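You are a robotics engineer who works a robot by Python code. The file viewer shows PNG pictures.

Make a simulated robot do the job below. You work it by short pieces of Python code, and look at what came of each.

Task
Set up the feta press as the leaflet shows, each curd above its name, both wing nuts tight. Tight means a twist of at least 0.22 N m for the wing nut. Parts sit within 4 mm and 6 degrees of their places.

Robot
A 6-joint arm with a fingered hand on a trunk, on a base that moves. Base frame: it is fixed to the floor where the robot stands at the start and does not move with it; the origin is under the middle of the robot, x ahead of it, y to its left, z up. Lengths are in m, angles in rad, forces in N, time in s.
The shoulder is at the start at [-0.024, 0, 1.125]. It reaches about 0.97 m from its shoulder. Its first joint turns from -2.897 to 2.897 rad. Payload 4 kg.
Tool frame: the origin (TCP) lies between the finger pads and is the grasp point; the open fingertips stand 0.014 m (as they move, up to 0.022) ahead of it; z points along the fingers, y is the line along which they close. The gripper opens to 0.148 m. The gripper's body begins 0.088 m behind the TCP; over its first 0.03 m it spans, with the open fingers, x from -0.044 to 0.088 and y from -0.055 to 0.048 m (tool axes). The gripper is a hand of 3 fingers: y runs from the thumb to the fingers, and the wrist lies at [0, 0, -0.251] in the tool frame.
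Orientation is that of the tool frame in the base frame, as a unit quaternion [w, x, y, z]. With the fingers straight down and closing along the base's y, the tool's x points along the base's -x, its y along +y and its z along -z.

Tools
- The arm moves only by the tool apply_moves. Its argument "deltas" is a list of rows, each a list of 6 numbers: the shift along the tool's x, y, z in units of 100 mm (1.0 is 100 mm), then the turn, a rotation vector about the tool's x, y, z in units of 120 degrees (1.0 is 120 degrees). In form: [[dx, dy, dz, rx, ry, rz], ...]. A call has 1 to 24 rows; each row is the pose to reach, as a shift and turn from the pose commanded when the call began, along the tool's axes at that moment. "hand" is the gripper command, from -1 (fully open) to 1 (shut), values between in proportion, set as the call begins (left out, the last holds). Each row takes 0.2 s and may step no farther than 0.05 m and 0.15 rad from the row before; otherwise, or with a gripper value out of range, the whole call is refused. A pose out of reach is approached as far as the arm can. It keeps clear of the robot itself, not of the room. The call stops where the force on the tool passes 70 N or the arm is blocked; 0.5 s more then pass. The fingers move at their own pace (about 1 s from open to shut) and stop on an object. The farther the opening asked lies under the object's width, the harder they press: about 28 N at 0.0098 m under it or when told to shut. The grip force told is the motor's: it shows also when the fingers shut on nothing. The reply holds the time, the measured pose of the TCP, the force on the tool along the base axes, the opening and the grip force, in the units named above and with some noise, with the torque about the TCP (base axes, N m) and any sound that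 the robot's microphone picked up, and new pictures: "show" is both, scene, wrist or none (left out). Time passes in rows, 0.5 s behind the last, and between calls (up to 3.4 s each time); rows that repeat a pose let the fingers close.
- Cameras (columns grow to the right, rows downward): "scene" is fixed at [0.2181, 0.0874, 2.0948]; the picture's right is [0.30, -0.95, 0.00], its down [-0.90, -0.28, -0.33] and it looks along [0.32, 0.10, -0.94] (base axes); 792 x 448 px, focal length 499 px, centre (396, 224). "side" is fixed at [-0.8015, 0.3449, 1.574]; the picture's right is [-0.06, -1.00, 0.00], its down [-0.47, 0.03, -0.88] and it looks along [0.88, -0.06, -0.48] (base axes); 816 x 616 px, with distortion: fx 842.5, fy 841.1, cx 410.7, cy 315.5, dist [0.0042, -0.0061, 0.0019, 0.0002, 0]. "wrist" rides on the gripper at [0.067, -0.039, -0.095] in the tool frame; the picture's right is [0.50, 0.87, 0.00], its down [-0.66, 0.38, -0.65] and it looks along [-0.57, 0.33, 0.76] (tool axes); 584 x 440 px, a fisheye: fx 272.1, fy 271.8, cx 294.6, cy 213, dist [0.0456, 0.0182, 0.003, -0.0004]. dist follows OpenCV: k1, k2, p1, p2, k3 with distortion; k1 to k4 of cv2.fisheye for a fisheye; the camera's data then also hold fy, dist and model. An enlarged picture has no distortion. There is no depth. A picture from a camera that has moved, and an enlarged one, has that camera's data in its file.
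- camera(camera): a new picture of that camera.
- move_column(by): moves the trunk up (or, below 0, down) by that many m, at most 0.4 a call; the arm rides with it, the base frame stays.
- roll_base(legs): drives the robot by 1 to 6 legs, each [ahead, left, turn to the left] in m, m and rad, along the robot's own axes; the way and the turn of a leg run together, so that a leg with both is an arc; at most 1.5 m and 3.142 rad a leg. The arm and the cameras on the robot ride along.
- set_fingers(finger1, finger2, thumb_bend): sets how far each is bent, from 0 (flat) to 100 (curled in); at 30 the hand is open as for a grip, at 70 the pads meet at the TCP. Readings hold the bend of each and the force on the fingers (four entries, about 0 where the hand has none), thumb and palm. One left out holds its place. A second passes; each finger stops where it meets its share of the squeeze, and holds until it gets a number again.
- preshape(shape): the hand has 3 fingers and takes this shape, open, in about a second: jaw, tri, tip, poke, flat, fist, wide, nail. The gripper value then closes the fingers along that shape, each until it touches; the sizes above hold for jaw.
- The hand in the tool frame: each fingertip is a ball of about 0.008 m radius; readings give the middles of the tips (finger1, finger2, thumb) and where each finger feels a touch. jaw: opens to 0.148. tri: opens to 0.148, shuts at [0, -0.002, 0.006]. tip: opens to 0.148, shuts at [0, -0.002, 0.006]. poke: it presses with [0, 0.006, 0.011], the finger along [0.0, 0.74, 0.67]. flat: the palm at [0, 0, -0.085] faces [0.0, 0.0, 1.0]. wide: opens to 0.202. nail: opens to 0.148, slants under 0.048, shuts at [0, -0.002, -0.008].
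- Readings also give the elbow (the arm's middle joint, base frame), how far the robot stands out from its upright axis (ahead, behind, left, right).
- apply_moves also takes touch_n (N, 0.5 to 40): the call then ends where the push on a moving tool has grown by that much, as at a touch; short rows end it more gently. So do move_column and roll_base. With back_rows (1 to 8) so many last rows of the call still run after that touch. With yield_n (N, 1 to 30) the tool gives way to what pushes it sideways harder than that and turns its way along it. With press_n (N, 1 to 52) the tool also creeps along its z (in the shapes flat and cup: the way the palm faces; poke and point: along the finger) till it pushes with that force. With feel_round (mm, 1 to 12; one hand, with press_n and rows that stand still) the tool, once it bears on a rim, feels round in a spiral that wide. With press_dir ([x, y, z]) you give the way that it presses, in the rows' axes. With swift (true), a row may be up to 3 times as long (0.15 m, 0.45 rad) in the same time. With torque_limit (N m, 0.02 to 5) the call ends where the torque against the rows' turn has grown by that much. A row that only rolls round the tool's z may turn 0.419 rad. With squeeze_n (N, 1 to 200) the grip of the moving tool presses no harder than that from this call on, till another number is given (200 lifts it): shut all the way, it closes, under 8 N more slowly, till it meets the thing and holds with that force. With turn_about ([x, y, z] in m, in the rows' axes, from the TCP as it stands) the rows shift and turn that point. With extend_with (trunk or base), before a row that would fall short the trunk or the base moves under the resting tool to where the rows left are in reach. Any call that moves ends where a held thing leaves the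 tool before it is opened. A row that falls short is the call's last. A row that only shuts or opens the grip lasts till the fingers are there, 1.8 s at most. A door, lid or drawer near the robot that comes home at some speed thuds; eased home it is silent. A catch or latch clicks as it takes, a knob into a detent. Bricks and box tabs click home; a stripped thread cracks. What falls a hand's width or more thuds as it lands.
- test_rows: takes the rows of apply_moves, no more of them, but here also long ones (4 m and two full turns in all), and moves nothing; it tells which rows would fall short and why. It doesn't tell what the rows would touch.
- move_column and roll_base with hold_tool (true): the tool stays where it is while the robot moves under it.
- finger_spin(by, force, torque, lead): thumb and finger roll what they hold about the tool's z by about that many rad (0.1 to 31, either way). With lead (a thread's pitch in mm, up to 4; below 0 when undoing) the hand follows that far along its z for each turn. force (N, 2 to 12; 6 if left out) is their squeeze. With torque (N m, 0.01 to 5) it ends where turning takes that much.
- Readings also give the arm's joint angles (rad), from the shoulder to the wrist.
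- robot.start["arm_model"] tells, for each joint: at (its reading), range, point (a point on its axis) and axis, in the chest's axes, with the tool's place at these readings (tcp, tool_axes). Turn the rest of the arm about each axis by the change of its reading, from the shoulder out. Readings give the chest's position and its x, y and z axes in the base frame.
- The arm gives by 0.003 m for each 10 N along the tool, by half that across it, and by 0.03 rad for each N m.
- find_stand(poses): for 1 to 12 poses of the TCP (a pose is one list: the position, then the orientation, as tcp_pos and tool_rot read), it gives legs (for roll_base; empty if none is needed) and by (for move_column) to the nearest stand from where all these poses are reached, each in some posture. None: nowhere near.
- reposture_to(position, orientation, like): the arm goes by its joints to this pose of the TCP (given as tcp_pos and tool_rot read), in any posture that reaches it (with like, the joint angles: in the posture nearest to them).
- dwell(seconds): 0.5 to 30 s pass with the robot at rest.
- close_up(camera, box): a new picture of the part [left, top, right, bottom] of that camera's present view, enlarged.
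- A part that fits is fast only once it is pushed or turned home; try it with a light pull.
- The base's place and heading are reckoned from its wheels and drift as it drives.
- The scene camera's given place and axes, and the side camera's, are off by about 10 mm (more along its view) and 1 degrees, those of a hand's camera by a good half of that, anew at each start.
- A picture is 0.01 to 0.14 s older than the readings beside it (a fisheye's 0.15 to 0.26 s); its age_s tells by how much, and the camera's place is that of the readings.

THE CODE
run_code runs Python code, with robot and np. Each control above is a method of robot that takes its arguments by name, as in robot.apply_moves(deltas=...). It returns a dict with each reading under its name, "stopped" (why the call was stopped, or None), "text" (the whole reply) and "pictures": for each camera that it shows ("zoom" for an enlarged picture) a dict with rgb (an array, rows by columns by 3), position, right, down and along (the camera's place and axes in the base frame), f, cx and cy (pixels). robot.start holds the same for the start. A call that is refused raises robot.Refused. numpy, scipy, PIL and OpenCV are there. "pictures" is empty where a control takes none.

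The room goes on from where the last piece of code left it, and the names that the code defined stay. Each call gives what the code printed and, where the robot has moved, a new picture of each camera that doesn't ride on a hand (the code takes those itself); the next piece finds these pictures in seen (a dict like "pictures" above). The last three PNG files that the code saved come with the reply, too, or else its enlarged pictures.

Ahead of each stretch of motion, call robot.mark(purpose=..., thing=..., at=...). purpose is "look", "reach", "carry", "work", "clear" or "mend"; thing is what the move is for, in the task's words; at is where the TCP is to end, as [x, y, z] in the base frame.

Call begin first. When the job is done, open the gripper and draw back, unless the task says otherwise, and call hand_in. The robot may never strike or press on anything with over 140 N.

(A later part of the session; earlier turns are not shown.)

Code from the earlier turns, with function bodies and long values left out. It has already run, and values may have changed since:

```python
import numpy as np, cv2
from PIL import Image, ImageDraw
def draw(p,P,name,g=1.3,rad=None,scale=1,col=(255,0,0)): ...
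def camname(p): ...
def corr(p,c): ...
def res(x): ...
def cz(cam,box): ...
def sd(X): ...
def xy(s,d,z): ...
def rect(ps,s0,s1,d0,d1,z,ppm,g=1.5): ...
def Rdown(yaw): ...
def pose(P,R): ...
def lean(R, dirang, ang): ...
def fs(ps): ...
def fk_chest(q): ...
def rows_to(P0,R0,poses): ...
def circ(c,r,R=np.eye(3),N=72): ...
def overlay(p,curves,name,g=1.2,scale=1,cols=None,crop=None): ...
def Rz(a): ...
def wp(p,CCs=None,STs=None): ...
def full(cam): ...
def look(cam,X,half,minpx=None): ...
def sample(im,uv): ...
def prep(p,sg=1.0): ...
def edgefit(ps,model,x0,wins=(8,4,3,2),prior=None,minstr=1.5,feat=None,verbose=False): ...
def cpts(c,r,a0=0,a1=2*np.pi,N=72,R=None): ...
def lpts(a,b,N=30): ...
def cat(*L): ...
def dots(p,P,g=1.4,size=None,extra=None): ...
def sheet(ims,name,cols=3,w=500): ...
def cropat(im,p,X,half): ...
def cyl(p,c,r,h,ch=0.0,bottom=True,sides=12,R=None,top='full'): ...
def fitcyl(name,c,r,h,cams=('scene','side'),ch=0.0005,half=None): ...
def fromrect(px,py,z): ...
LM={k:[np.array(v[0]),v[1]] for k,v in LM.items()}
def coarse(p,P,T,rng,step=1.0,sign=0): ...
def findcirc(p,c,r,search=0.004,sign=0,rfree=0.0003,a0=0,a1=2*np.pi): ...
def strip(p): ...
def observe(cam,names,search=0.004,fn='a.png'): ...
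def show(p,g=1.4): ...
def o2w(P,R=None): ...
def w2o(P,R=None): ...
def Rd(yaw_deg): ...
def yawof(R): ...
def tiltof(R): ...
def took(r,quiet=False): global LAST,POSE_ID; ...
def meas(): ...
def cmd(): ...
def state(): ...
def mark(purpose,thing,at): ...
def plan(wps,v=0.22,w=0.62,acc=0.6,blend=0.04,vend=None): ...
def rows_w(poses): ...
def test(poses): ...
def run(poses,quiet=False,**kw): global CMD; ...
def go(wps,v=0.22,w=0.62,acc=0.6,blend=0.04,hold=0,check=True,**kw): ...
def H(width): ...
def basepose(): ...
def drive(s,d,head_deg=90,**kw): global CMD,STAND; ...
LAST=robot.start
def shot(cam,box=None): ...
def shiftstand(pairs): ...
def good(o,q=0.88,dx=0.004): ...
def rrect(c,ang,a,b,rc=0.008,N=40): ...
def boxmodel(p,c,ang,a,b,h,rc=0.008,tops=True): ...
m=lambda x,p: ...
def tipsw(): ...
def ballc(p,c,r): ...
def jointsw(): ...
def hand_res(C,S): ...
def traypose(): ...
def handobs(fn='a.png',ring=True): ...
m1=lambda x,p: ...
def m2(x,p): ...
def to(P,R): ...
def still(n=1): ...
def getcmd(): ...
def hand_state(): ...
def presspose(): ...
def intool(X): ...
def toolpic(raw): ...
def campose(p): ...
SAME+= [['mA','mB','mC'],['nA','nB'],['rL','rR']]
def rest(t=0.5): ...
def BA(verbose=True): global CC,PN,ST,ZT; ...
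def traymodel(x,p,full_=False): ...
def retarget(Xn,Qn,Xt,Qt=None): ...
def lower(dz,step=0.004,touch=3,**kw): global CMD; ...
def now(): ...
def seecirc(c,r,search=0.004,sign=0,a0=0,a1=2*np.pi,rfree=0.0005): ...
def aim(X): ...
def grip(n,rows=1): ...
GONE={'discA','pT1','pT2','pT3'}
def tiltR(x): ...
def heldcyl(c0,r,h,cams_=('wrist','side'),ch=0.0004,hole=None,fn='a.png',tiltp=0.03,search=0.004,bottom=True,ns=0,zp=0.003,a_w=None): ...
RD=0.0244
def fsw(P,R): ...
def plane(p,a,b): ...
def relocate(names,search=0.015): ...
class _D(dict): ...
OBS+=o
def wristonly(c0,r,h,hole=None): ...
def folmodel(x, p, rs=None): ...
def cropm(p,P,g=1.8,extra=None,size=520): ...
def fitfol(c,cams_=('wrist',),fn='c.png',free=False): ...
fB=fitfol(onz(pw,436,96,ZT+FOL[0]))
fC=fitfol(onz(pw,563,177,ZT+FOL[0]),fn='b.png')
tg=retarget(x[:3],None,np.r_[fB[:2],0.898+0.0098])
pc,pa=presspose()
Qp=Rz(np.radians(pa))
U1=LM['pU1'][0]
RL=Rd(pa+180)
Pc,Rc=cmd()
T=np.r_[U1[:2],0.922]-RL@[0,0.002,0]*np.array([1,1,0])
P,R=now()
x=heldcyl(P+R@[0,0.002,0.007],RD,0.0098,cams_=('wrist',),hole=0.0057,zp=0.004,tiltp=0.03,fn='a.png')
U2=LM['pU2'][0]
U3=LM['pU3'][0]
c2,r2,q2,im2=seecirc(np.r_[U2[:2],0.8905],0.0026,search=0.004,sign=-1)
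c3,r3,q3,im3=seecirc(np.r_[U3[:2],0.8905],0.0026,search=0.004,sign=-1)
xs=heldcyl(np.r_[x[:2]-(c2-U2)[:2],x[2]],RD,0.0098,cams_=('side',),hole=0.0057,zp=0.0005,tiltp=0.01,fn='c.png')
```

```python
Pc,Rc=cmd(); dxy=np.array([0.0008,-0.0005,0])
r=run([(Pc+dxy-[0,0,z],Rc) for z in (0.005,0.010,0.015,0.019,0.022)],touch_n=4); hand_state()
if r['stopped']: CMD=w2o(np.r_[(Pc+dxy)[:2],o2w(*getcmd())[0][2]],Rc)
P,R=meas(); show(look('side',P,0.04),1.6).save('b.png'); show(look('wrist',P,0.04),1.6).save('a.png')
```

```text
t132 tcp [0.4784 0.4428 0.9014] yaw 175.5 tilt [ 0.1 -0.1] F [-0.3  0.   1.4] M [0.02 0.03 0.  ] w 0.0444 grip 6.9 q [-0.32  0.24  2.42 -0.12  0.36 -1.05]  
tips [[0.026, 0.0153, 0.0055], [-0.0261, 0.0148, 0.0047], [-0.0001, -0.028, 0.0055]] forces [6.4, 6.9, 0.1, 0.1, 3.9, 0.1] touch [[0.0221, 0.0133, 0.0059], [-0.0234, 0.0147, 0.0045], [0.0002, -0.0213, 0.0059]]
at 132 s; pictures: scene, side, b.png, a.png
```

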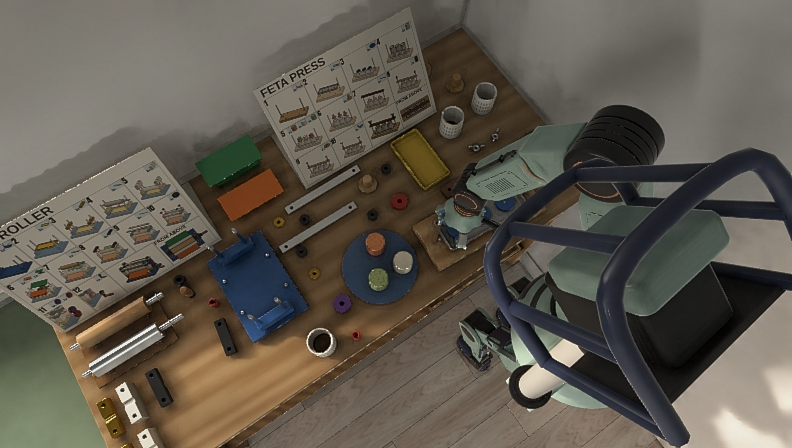

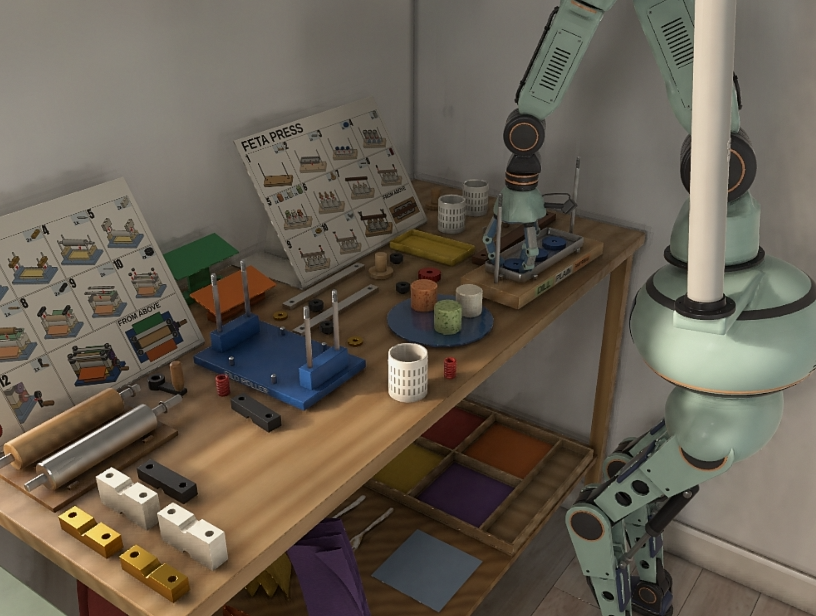

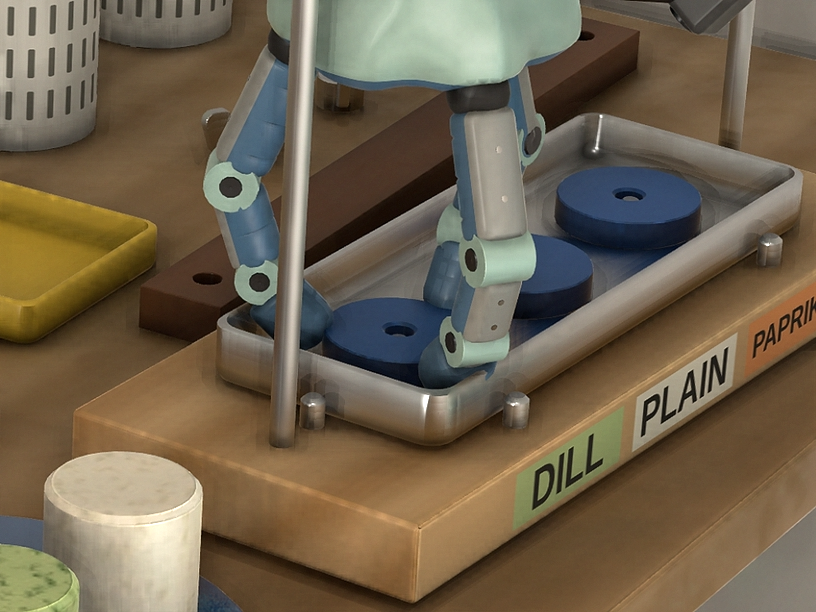

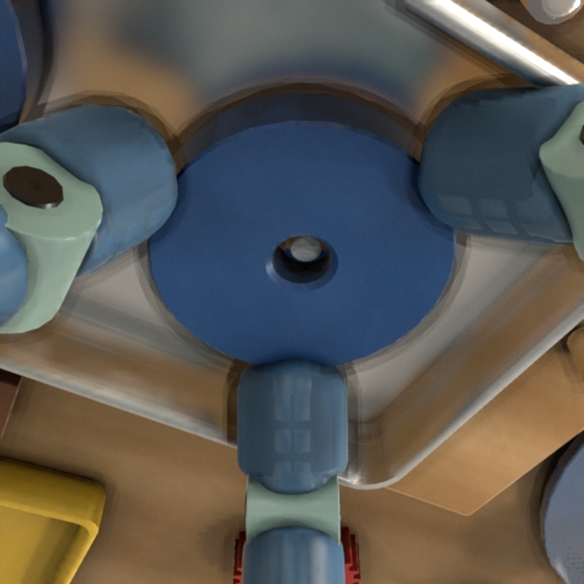

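```python
Pc,Rc=cmd()
mark('clear','blue disc',Pc+[0.05,0,0.08])
run([(Pc+[0,0,z],Rc) for z in (0.0005,0.001,0.002,0.003)],hand=H(0.053)); hand_state()
go([(Pc+[0,0,0.03],Rc)],v=0.1)
mB=LM['mB'][0]; RM=Rd(156.6)
mark('reach','mould',mB+[0,0,-0.006])
go([(Pc+[0.06,0.005,0.07],Rc),(np.array([0.56,0.56,0.99]),RM),(np.r_[mB[:2],0.99],RM),(np.r_[mB[:2],0.965],RM)],hand=H(0.082),blend=0.025)
rest()
o=observe('wrist',['mB','mC','nA','nB','barL','barR','gR','al2','al4'],search=0.004,fn='b.png')
show(full('wrist'),1.3).resize((1168,880),Image.LANCZOS).save('a.png')
show(look('side',U2,0.07),1.5).save('c.png')
```

```text
t134 tcp [0.4772 0.4418 0.9036] yaw 175.5 tilt [0.1 0.1] F [0.2 0.2 2.8] M [0.01 0.03 0.02] w 0.0522 grip 0.1 q [-0.32  0.23  2.42 -0.12  0.37 -1.06]  
tips [[0.0301, 0.0184, 0.0049], [-0.0298, 0.0187, 0.0051], [-0.0003, -0.0321, 0.006]] forces [2.5, 2.3, 0.0, 0.0, 0.1, 0.0] touch [[0.0408, 0.0206, 0.0028], [-0.0405, 0.0215, 0.0031], None]
t134 tcp [0.4787 0.4421 0.9299] yaw 175.5 tilt [0.2 0. ] F [-1.5  0.6 -0.6] M [0.   0.01 0.01] w 0.0534 grip 0.1 q [-0.33  0.16  2.41 -0.1   0.46 -1.08]  
t137 tcp [0.644  0.694  0.9644] yaw 156.6 tilt [-0.1 -0.1] F [-0.3 -0.5 -0.5] M [ 0.01 -0.    0.  ] w 0.0809 grip 0.0 q [ 0.12  0.55  1.53  0.02  0.93 -1.3 ]  
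t137 tcp [0.6437 0.694  0.9645] yaw 156.6 tilt [0. 0.] F [ 0.1 -0.4 -0.2] M [0.02 0.01 0.02] w 0.0809 grip 0.1 q [ 0.12  0.55  1.54  0.02  0.92 -1.3 ]
at 137 s; pictures: scene, side, b.png, a.png, c.png
```

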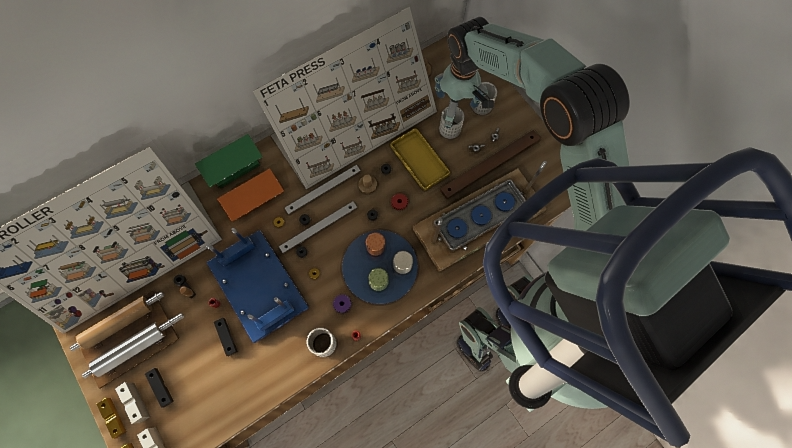

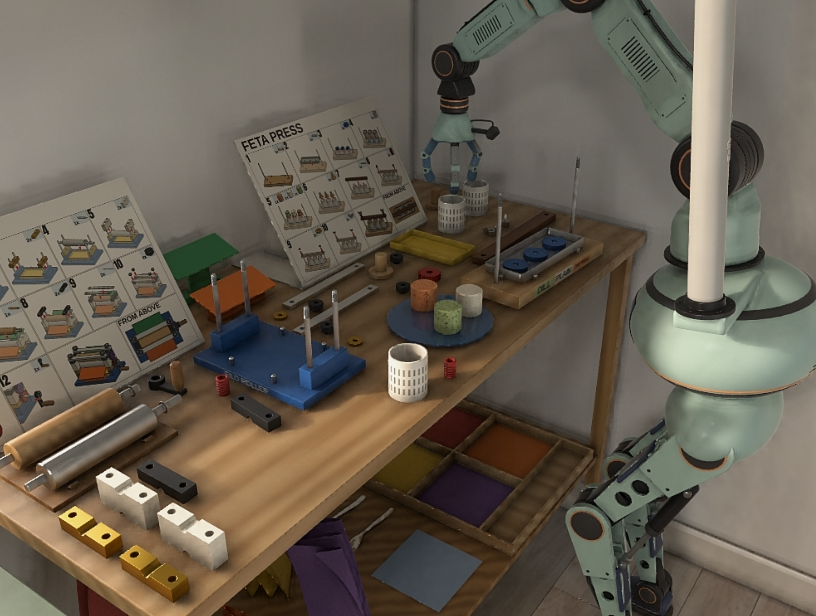

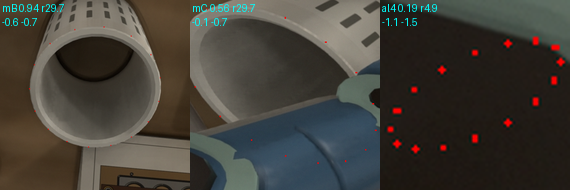

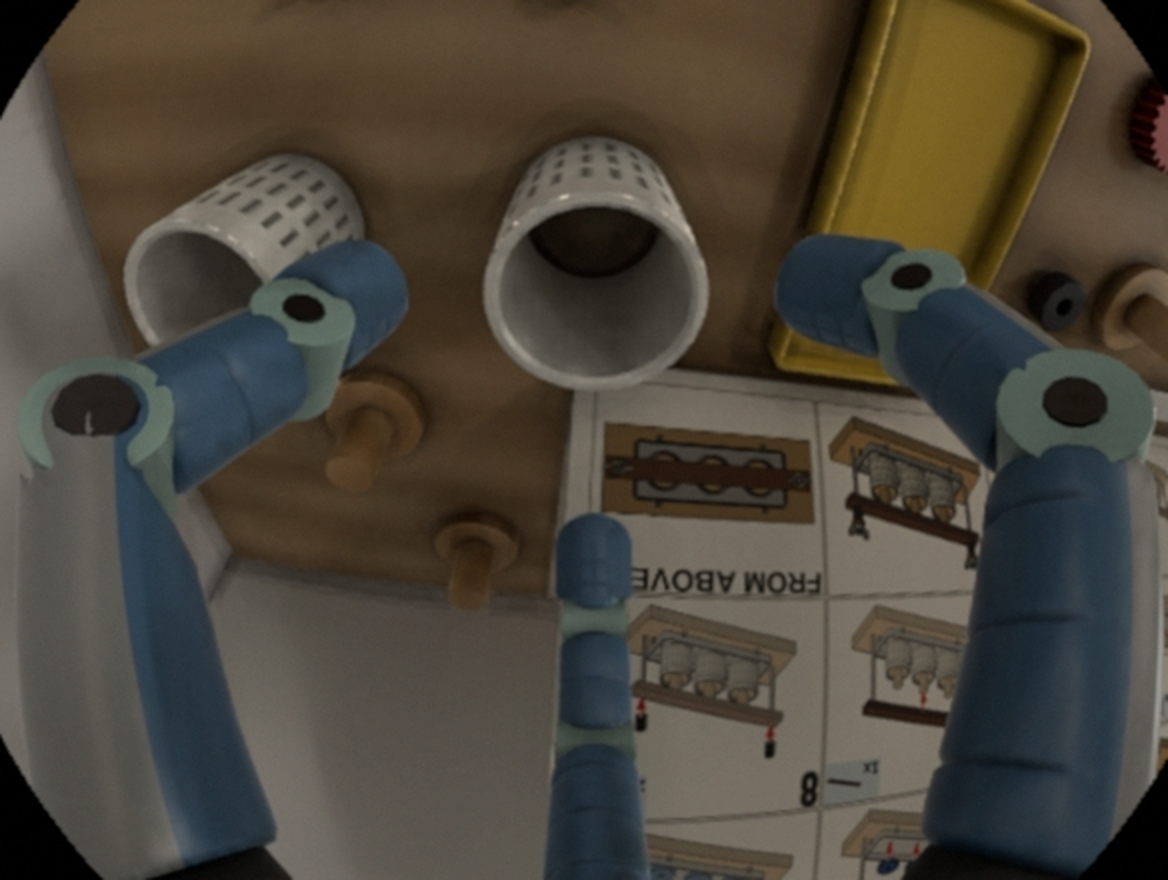

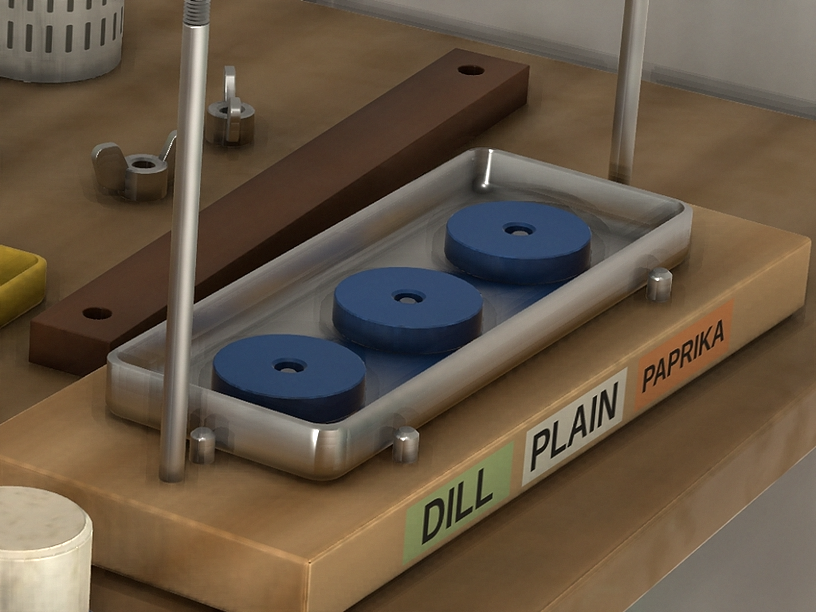

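```python
OBS+=[x for x in o if x['k']=='mB']
RMO=0.0300; HMO=0.0700
for i,k in enumerate(('d1','d2','d3')): LM[k]=[np.r_[LM['pU%d'%(i+1)][0][:2],0.8926],0.0243]
o1=observe('scene',['d1','d2','d3'],fn='b.png'); o2=observe('side',['d1','d2','d3'],fn='c.png')
print([(x['k'],np.round(x['dx']*1e3,1),round(x['q'],2)) for x in o1+o2])
OBS+=good(o1+o2,0.75); SAME.append(['d1','d2','d3'])
c1=LM['mB'][0]+o[0]['dx']
go([(aim(np.r_[c1[:2],0.9114]),None)],v=0.10)
grip(10); GONE.add('mB')
Pc,Rc=cmd(); D2=LM['d2'][0]
mark('carry','mould',np.r_[D2[:2],0.945])
go([(Pc+[0,0,0.03],None)],v=0.12,acc=0.4,quiet=True)
assert LAST['finger_force']>6 and LAST['width']>0.05
go([(Pc+[0,0,0.085],None),(np.r_[D2[:2]+[0,0.01],0.995],None),(np.r_[D2[:2],0.972],None)],acc=0.4,blend=0.015)
rest(); P,R=now(); hand_state()
def heldmould(fn='a.png',cams_=('wrist','side'),c0=None):
    P,R=now(); c0=P+R@[0,0,-0.008] if c0 is None else c0
    return heldcyl(c0,RMO,HMO,cams_=cams_,ch=0.0004,ns=20,fn=fn,tiltp=0.03,zp=0.003)
x=heldmould()
show(full('wrist'),1.3).resize((1168,880),Image.LANCZOS).save('b.png')
o=observe('wrist',['d1','d3','pFR','pFL','barL','nA','gR'],search=0.004,fn='c.png')
```

```text
[('d1', array([1.6, 0.3, 0. ]), 1.0), ('d2', array([-0.2,  0.1,  0. ]), 1.04), ('d3', array([-0.2,  1.1,  0. ]), 0.99), ('d1', array([2.2, 0.8, 0. ]), 0.97), ('d2', array([0.5, 0.4, 0. ]), 0.93), ('d3', array([0.7, 1.5, 0. ]), 1.01)]
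t138 tcp [0.6424 0.6942 0.9116] yaw 156.6 tilt [0. 0.] F [0.4 0.1 0.3] M [-0.01 -0.02 -0.03] w 0.0809 grip 0.1 q [ 0.12  0.63  1.57  0.02  0.82 -1.29]  
t140 tcp [0.6426 0.6942 0.9116] yaw 156.6 tilt [0. 0.] F [ 0.3 -0.8 -0.4] M [0.02 0.01 0.01] w 0.0543 grip 9.8 q [ 0.12  0.63  1.57  0.02  0.82 -1.29]  
tips [[0.031, 0.0177, 0.0054], [-0.0308, 0.0172, 0.0047], [0.0003, -0.0339, 0.0057]] forces [8.8, 8.8, 0.1, 0.1, 9.1, 0.1] touch [[0.0274, 0.0139, 0.0062], [-0.025, 0.0137, 0.007], [0.0007, -0.0287, 0.0062]]
t144 tcp [0.5451 0.4374 0.9711] yaw 156.6 tilt [0. 0.] F [ 0.2 -0.4  0.9] M [-0.01  0.   -0.04] w 0.0546 grip 10.5 q [-0.12 -0.    2.44 -0.03  0.57 -1.02]  
t144 tcp [0.5451 0.4376 0.9716] yaw 156.6 tilt [0. 0.] F [-0.2 -0.2  0.2] M [ 0.01 -0.02 -0.01] w 0.0546 grip 10.0 q [-0.12 -0.    2.44 -0.03  0.57 -1.02]  
tips [[0.0312, 0.0172, 0.0061], [-0.0286, 0.0185, 0.0057], [0.0, -0.0339, 0.0055]] forces [9.4, 7.9, 0.0, 0.0, 9.2, 0.1] touch [[0.0269, 0.0137, 0.0064], [-0.0242, 0.0156, 0.0061], [0.0012, -0.0289, 0.0056]]
held: top [0.5445 0.4386 0.9779] tilt deg [0.1822 0.1457] inl 0.56 in tool [-0.1518  1.8444 -6.9985]
at 144 s; pictures: scene, side, a.png, b.png, c.png
```

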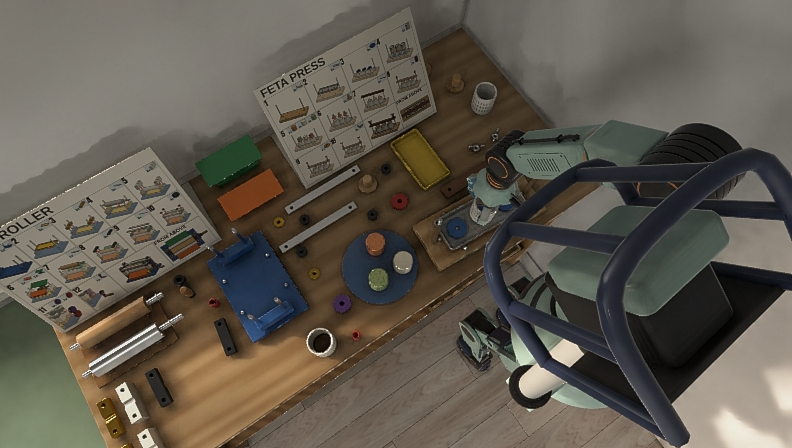

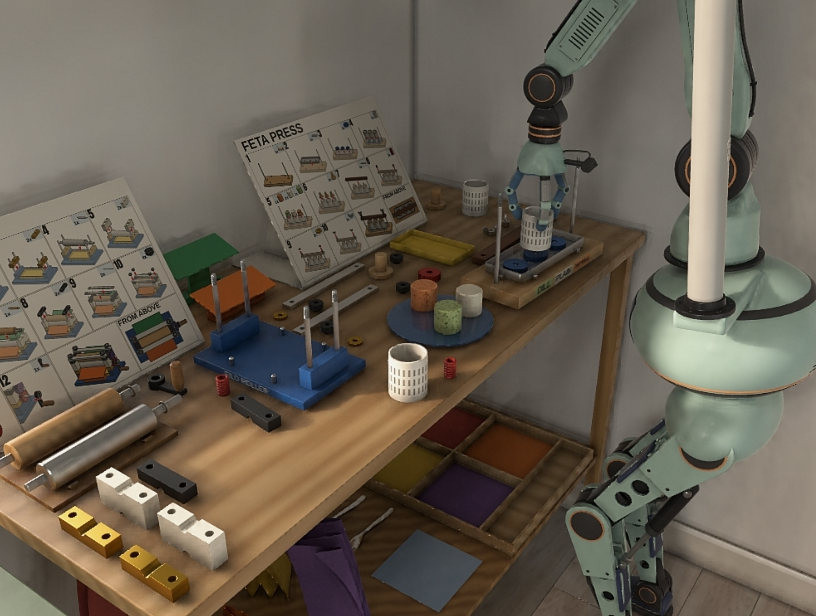

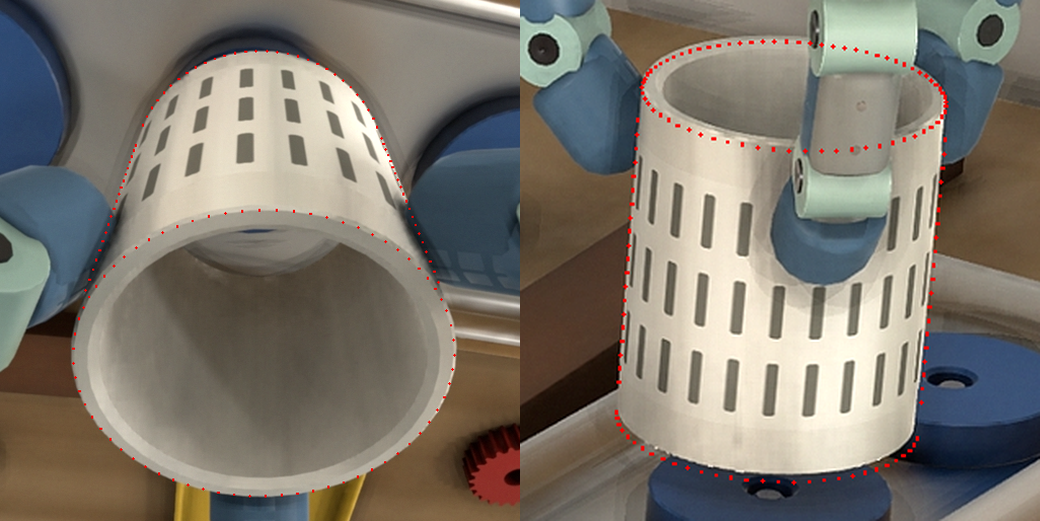

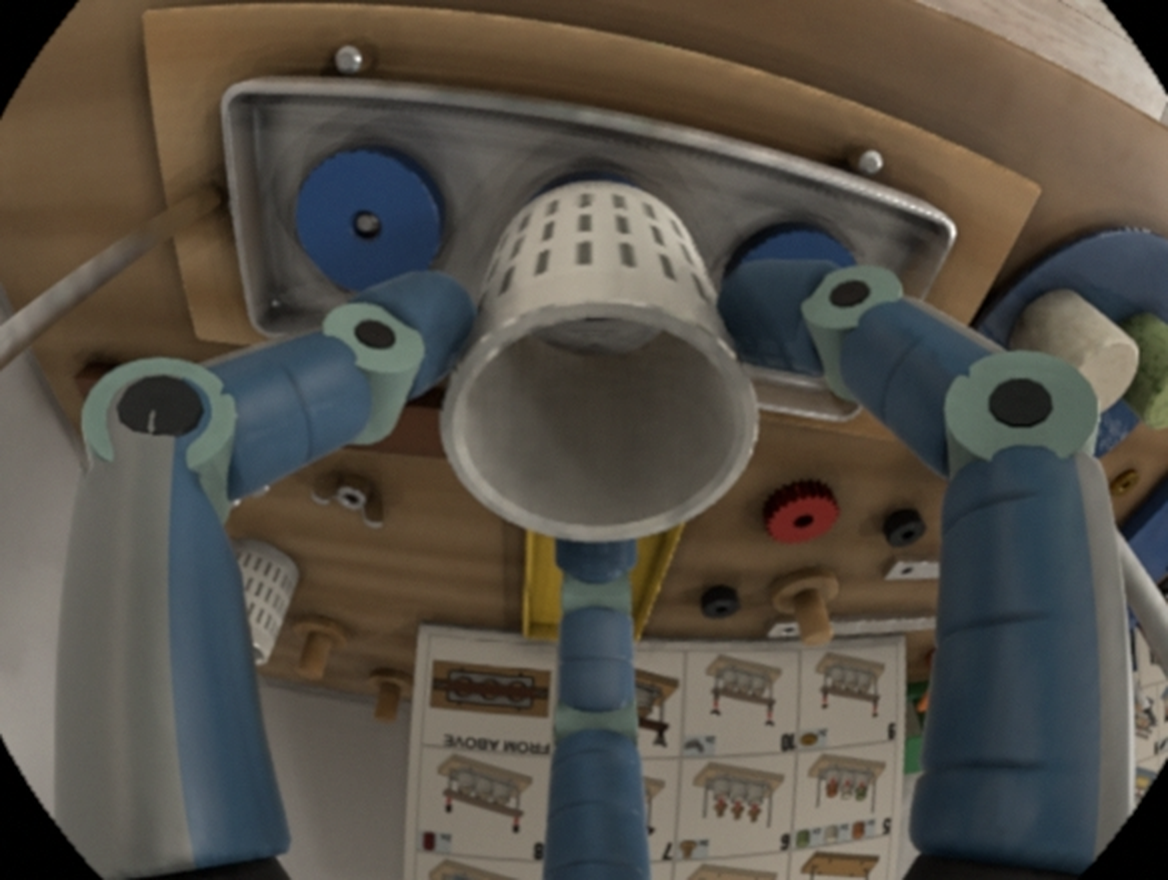

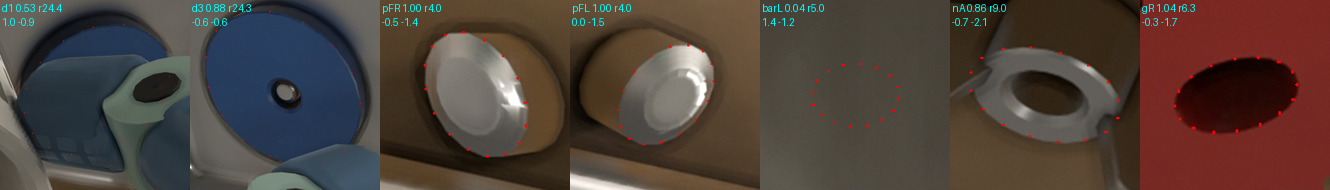

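```python
import inspect
OBS+=good(o,0.8); BA()
for k in ('d1','d2','d3','rL','rR'): print(k,LM[k])
x=heldmould(cams_=('wrist',),fn='a.png')
x2=heldmould(cams_=('side',),fn='b.png')
show(full('wrist')).save('c.png')
print(now()[0],cmd()[0])
```

```text
scene [ -2.1  -1.7  31.  -11.4  12.2   4.3] +- [1.9 1.9 1.3 1.3 1.4 1.4]
side [-1.1  3.3 12.8  2.6  1.  -0.5] +- [2.2 1.3 1.9 0.7 1.4 1.2]
wrist [ 0.4 -1.3 16.4  3.8 -5.5  6.7] +- [0.8 0.8 0.9 0.8 0.9 0.9]
stand 3 [ 0.0061 -0.0057  0.0238]
stand 4 [ 0.0064 -0.0045  0.0235]
ZT 0.8495 +- 0.0007; median err 0.07 mm [('mC', 'wrist', 12, 0.7)]
  pose 63 [-0.3 -0.3 -0.9  0.3 -0.2 -0.8]
  pose 65 [-0.   0.5 -0.6  0.3  0.7  0.6]
  pose 67 [-0.   0.1 -0.1  0.  -0.4 -0.4]
  pose 93 [-0.1 -0.3 -0.1  0.1 -0.  -0. ]
  pose 98 [ 0.1  0.5 -0.  -0.1 -0.2 -0.4]
d1 [array([0.4764, 0.4442, 0.893 ]), 0.0243]
d2 [array([0.5465, 0.4381, 0.893 ]), 0.0243]
d3 [array([0.6183, 0.4336, 0.893 ]), 0.0243]
rL [array([0.4086, 0.4483, 1.0543]), 0.003]
rR [array([0.6834, 0.4269, 1.0543]), 0.003]
held: top [0.5449 0.4396 0.978 ] tilt deg [0.1809 0.0446] inl 0.81 in tool [-0.0415  1.8355 -7.1421]
held: top [0.5528 0.4427 0.976 ] tilt deg [0.1381 1.2809] inl 0.82 in tool [-6.0306 -4.2377 -5.1443]
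[0.5466 0.4389 0.9709] [0.5472 0.4393 0.972 ]
at 144 s; pictures: a.png, b.png, c.png
```

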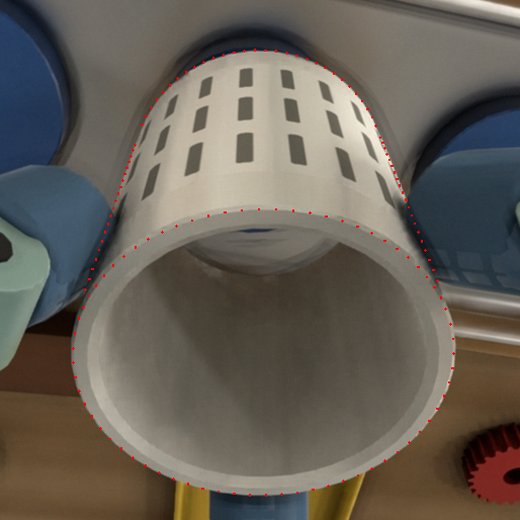

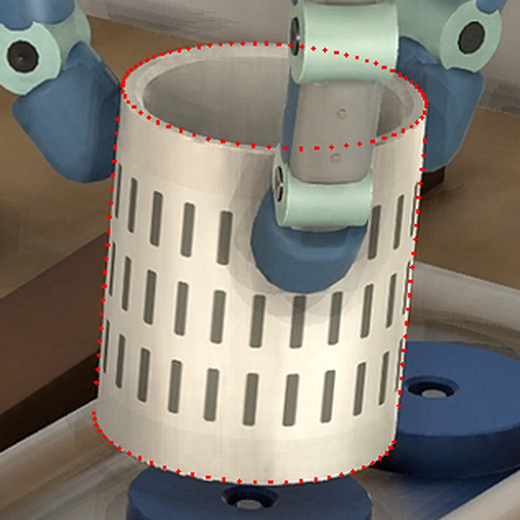

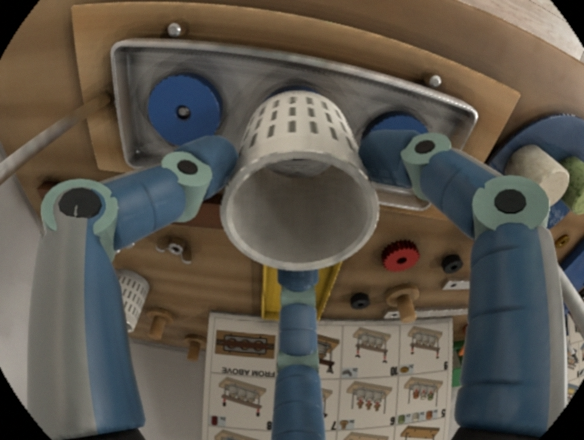

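```python
x=heldmould()
Q=tiltR(x[3:5]); bot=x[:3]-HMO*Q[:,2]; print(bot)
tg=np.r_[LM['d2'][0][:2],0.898]
Pt,Rt=retarget(bot,Q,tg)
print(Pt-cmd()[0])
mark('carry','mould',np.r_[Pt[:2],0.946])
Pc,Rc=cmd()
poses=[(np.r_[Pt[:2],Pc[2]+(Pt[2]-Pc[2])*0.5],Rc),(Pt,Rc)]+[(Pt-[0,0,0.003*(i+1)],Rc) for i in range(6)]
r=run(poses,touch_n=3)
print(r['stopped'])
if r['stopped']:
    g=o2w(*getcmd())[0]; CMD=w2o(np.r_[Pt[:2],g[2]],Rc)
print(cmd()[0]); rest(); x=heldmould(); state(); hand_state()
```

```text
held: top [0.5449 0.4392 0.9789] tilt deg [0.3702 0.065 ] inl 0.65 in tool [ 0.3347  1.6515 -8.044 ]
[0.5448 0.4397 0.9089]
[ 0.0016 -0.0016 -0.0109]
t147 tcp [0.5489 0.4388 0.9454] yaw 156.6 tilt [0. 0.] F [-0.1  0.8  0.9] M [-0.01  0.01  0.04] w 0.055 grip 9.9 q [-0.1   0.07  2.46 -0.03  0.48 -1.03] STOP: stopped in row 8: the force on the tool changed by as much as was asked; the commanded pose now lies on the row's line, as far along as the tool got 
stopped in row 8: the force on the tool changed by as much as was asked; the commanded pose now lies on the row's line, as far along as the tool got
[0.5488 0.4377 0.9452]
t147 tcp [0.5489 0.4388 0.9454] yaw 156.6 tilt [0. 0.] F [-0.   0.5  0.7] M [ 0.01 -0.01 -0.01] w 0.055 grip 9.4 q [-0.1   0.07  2.46 -0.03  0.48 -1.03]  
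held: top [0.5474 0.4396 0.9538] tilt deg [-1.0976  0.8266] inl 0.61 in tool [ 0.1267  1.206  -7.9894]
t147 tcp [0.5489 0.4388 0.9454] yaw 156.6 tilt [0. 0.] F [-0.   0.5  0.7] M [ 0.01 -0.01 -0.01] w 0.055 grip 9.4 q [-0.1   0.07  2.46 -0.03  0.48 -1.03]  
tips [[0.0311, 0.0169, 0.0054], [-0.0293, 0.0162, 0.0056], [0.0, -0.0339, 0.0055]] forces [9.4, 8.3, 0.0, 0.0, 9.8, 0.1] touch [[0.0266, 0.0142, 0.0051], [-0.0247, 0.0145, 0.006], [0.0006, -0.0292, 0.0051]]
at 147 s; pictures: scene, side, a.png
```

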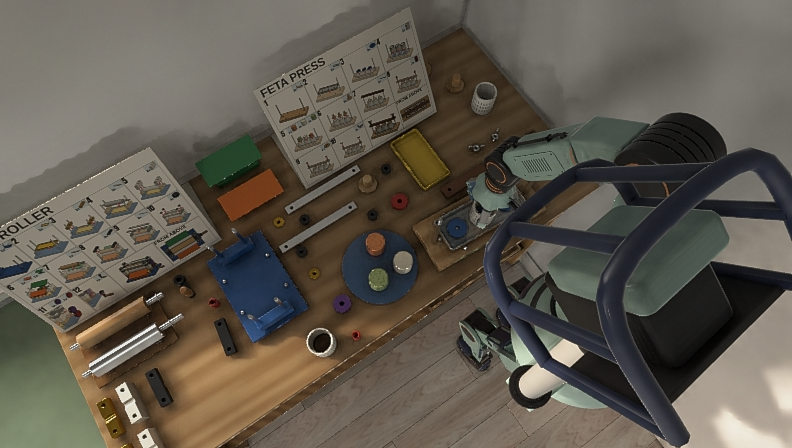

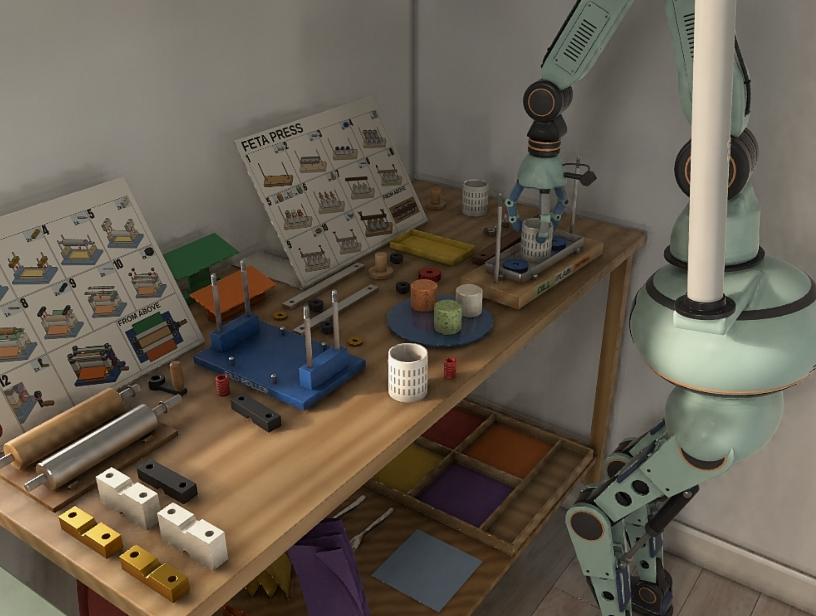

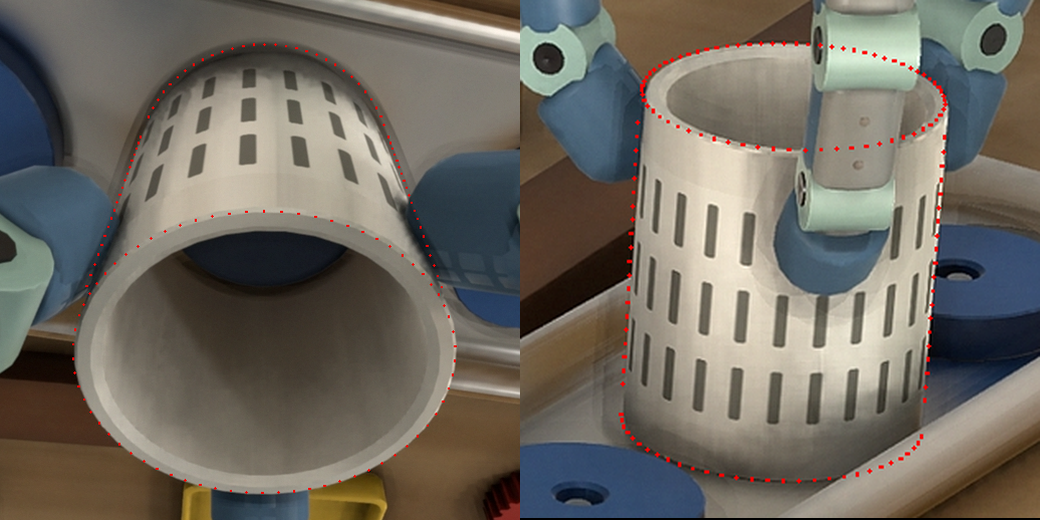

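```python
Pc,Rc=cmd()
mark('clear','mould',Pc+[0,0,0.055])
run(still(1),hand=H(0.082))
mC=LM['mC'][0]; print(mC)
R=Rd(156.6)
mark('reach','mould',[mC[0],mC[1],0.9114])
go([(Pc+[0,0,0.065],R),(np.array([0.61,0.59,1.03]),R),(np.array([mC[0],mC[1],1.0]),R),(np.array([mC[0],mC[1],0.955]),R)])
rest()
x=heldcyl(mC,RMO,HMO,cams_=('wrist',),ns=20,tiltp=0.001,zp=0.0005)
show(full('wrist')).save('b.png')
show(look('side',[0.546,0.437,0.92],0.09)).save('c.png')
```

```text
t148 tcp [0.5489 0.4388 0.9453] yaw 156.6 tilt [0. 0.] F [-0.  -0.1 -0.1] M [-0.03  0.02  0.  ] w 0.0822 grip 0.0 q [-0.1   0.07  2.46 -0.03  0.48 -1.03]  
[0.7617 0.7049 0.9193]
t151 tcp [0.7625 0.7043 0.9536] yaw 156.6 tilt [-0.1 -0.1] F [0.4 0.2 0.7] M [0.02 0.02 0.03] w 0.0823 grip 0.1 q [ 0.32  0.65  1.38  0.05  0.98 -1.51]  
t152 tcp [0.7622 0.7044 0.9538] yaw 156.6 tilt [0. 0.] F [ 0.4  0.2 -1.1] M [ 0.01 -0.01 -0.04] w 0.0823 grip 0.1 q [ 0.32  0.65  1.38  0.05  0.98 -1.51]  
held: top [0.7616 0.7045 0.9183] tilt deg [0.4112 0.0097] inl 0.93 in tool [ 1.0449 -0.4213 35.635 ]
at 152 s; pictures: scene, side, a.png, b.png, c.png
```

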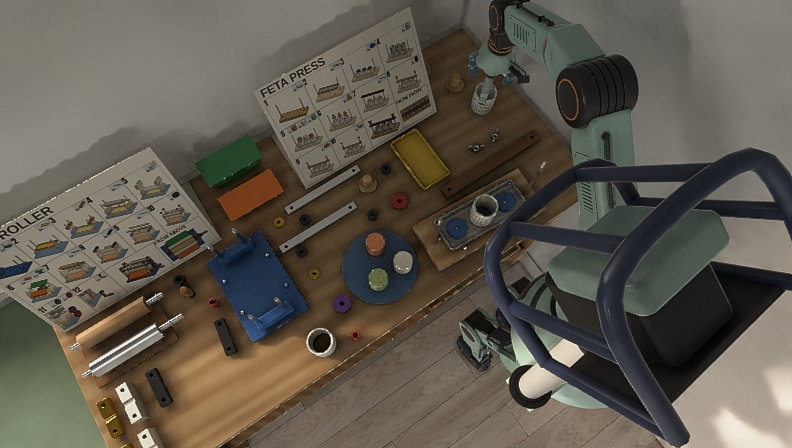

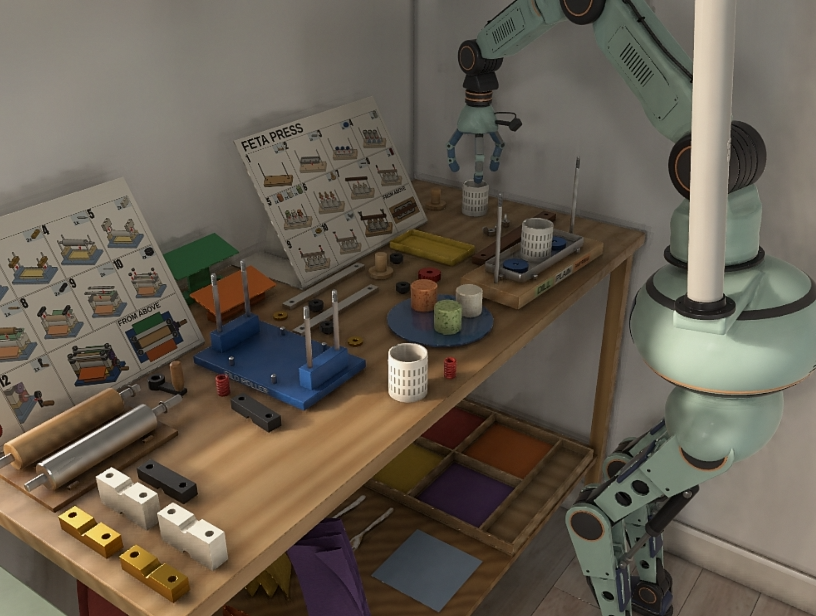

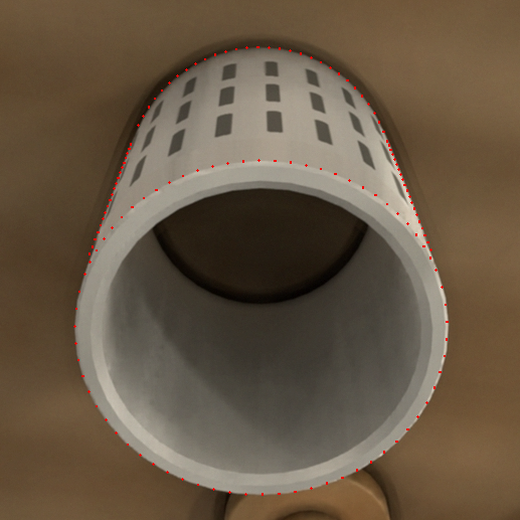

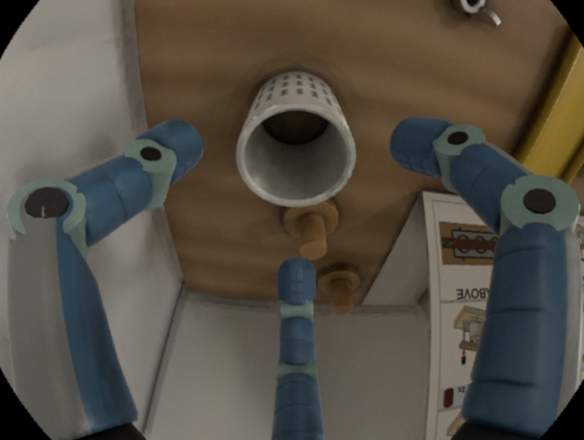

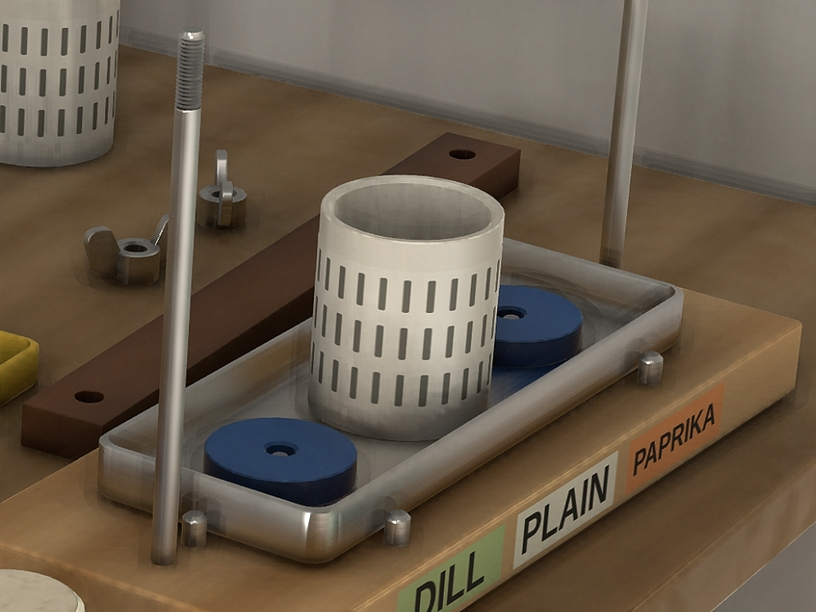

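```python
p=wp(look('wrist',x[:3],0.036,minpx=30))
for r0,dz in ((0.0275,0),(0.0255,-0.002),(0.026,-0.0015)):
    xx,inf=edgefit([p],lambda y,p:cpts(x[:3]+[0,0,dz],y[0]),[r0],wins=(5,3,2),prior=[.002]); print(r0,xx,inf['inl'])
print(fB,fC)
try:
    fB2=fitfol(fB,fn='b.png'); fC2=fitfol(fC,fn='c.png')
except Exception as e: print(e)
Pc,Rc=cmd()
Pt=aim([x[0],x[1],0.9114])
# the mould sat ~+1.7 mm along tool y when held
Pt=Pt-Rc@[0,0.0017,0]
mark('reach','mould',Pt)
go([(Pt,Rc)],v=0.12)
grip(10)
rest(); xh=heldmould(cams_=('wrist',))
```

```text
0.0275 [0.0273] 0.375
0.0255 [0.0253] 0.3333333333333333
0.026 [0.0259] 0.5
[0.7382 0.7986 0.8498 0.0435 0.011  0.0248 0.008 ] [0.6912 0.8913 0.8498 0.0435 0.011  0.0248 0.008 ]
follower [0.7372 0.7982 0.8501 0.0435 0.011  0.0248 0.008 ] inl 0.59
follower [0.6901 0.8914 0.8497 0.0435 0.011  0.0248 0.008 ] inl 0.67
t153 tcp [0.7632 0.7031 0.9121] yaw 156.6 tilt [-0.1 -0.1] F [-0.4 -0.3 -0.7] M [0.01 0.01 0.03] w 0.0823 grip 0.0 q [ 0.32  0.71  1.41  0.06  0.9  -1.51]  
t154 tcp [0.7632 0.7031 0.9123] yaw 156.6 tilt [0. 0.] F [-0.   0.4  0. ] M [-0.03  0.02  0.02] w 0.0539 grip 9.6 q [ 0.32  0.71  1.41  0.06  0.89 -1.51]  
tips [[0.0317, 0.0185, 0.0059], [-0.0298, 0.0182, 0.0064], [0.0005, -0.0342, 0.0064]] forces [8.2, 8.5, 0.2, 0.0, 8.6, 0.1] touch [[0.0262, 0.0155, 0.0063], [-0.0268, 0.0154, 0.0061], [-0.001, -0.0285, 0.0063]]
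t155 tcp [0.7631 0.7032 0.9123] yaw 156.6 tilt [0. 0.] F [ 0.  -0.4 -0.1] M [-0.   -0.01  0.02] w 0.0539 grip 10.2 q [ 0.32  0.71  1.41  0.06  0.89 -1.51]  
held: top [0.7611 0.7033 0.9199] tilt deg [0.7322 0.2153] inl 0.89 in tool [-0.0598  1.7915 -7.6918]
at 155 s; pictures: scene, side, b.png, c.png, a.png
```

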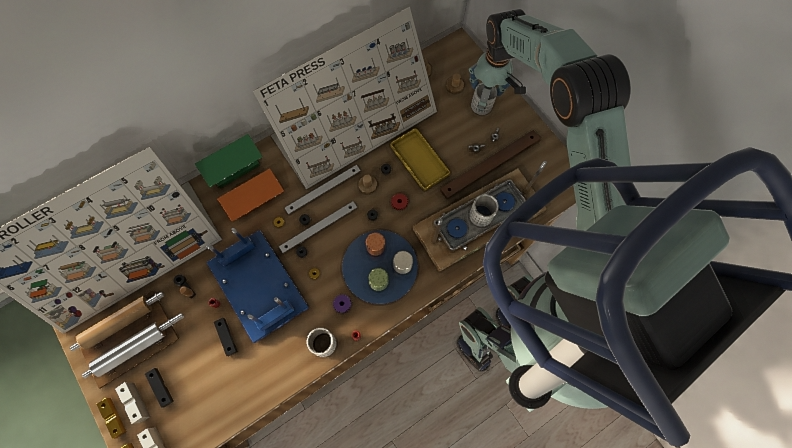

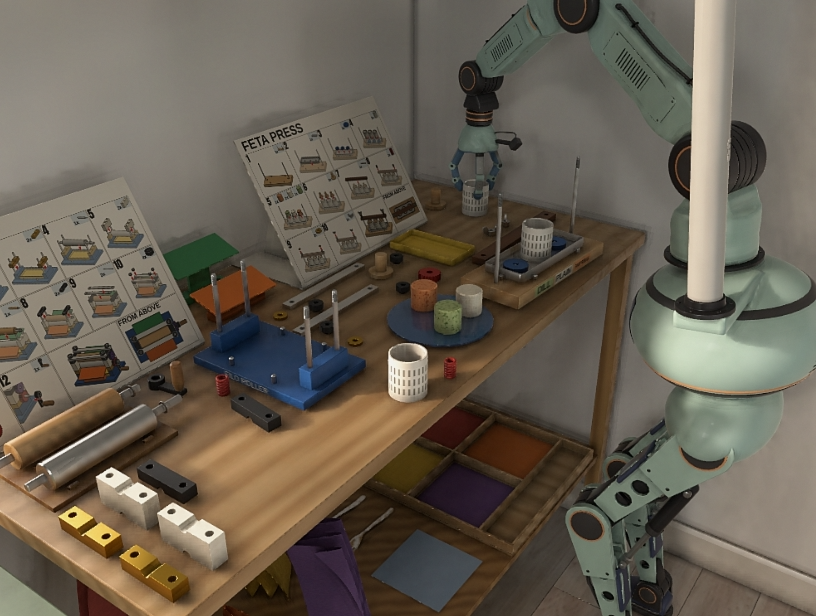

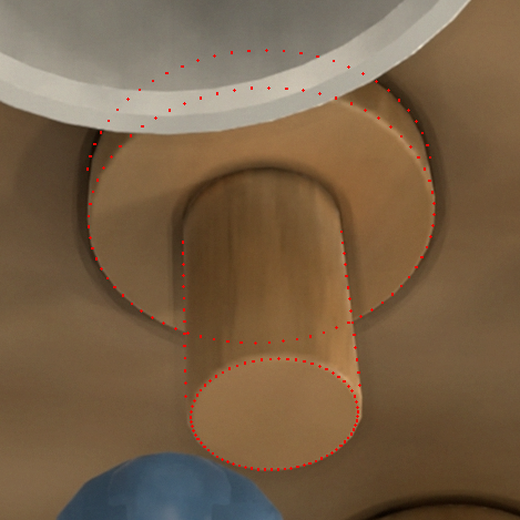

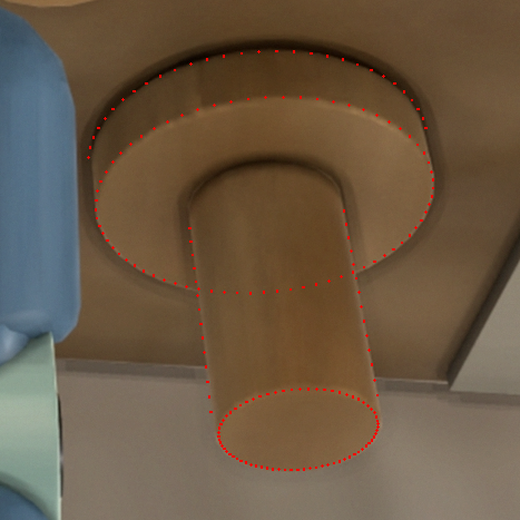

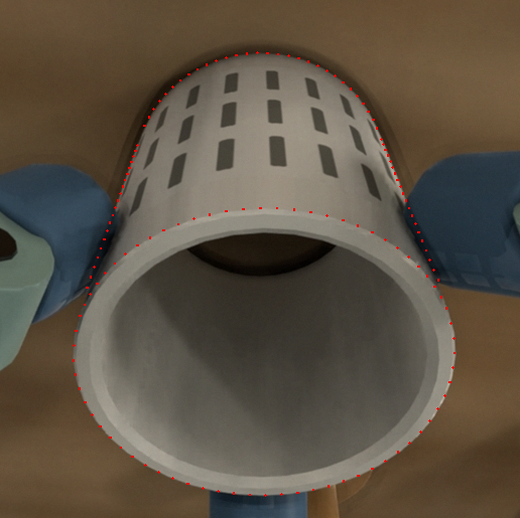

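```python
fB,fC=fB2,fC2
Pc,Rc=cmd(); R=Rd(155.3)
d3=LM['d3'][0]
T=np.r_[d3[:2]+[0.0022,-0.0005],0.966]
mark('carry','mould',np.r_[T[:2],0.9455])
go([(Pc+[0,0,0.06],Rc),(np.array([0.63,0.54,1.085]),R),(np.r_[T[:2],1.09],R),(np.r_[T[:2],1.05],R),(T,R)],blend=0.025,v=0.2)
rest()
o=observe('wrist',['pFR','pFL','pR','d1','nA','gR'],fn='b.png')
x=heldmould(cams_=('wrist',)); x2=heldmould()
show(full('wrist')).save('c.png')
```

```text
t158 tcp [0.6221 0.4335 0.9667] yaw 155.1 tilt [-0.1 -0.2] F [-0.4 -1.2 -0.4] M [-0.01 -0.01 -0.03] w 0.0538 grip 9.7 q [ 0.15  0.01  2.44  0.04  0.56 -1.32]  
t159 tcp [0.6221 0.4333 0.9666] yaw 155.1 tilt [-0.1 -0.2] F [ 0.4 -0.7 -0.5] M [ 0.    0.01 -0.01] w 0.0538 grip 9.6 q [ 0.15  0.01  2.45  0.04  0.56 -1.32]  
held: top [0.622  0.4361 0.9745] tilt deg [0.2979 0.445 ] inl 0.87 in tool [-0.1737  1.6181 -7.8375]
held: top [0.6221 0.4361 0.9746] tilt deg [0.3107 0.4595] inl 0.68 in tool [-0.1611  1.5931 -7.9127]
at 159 s; pictures: scene, side, b.png, a.png, c.png
```

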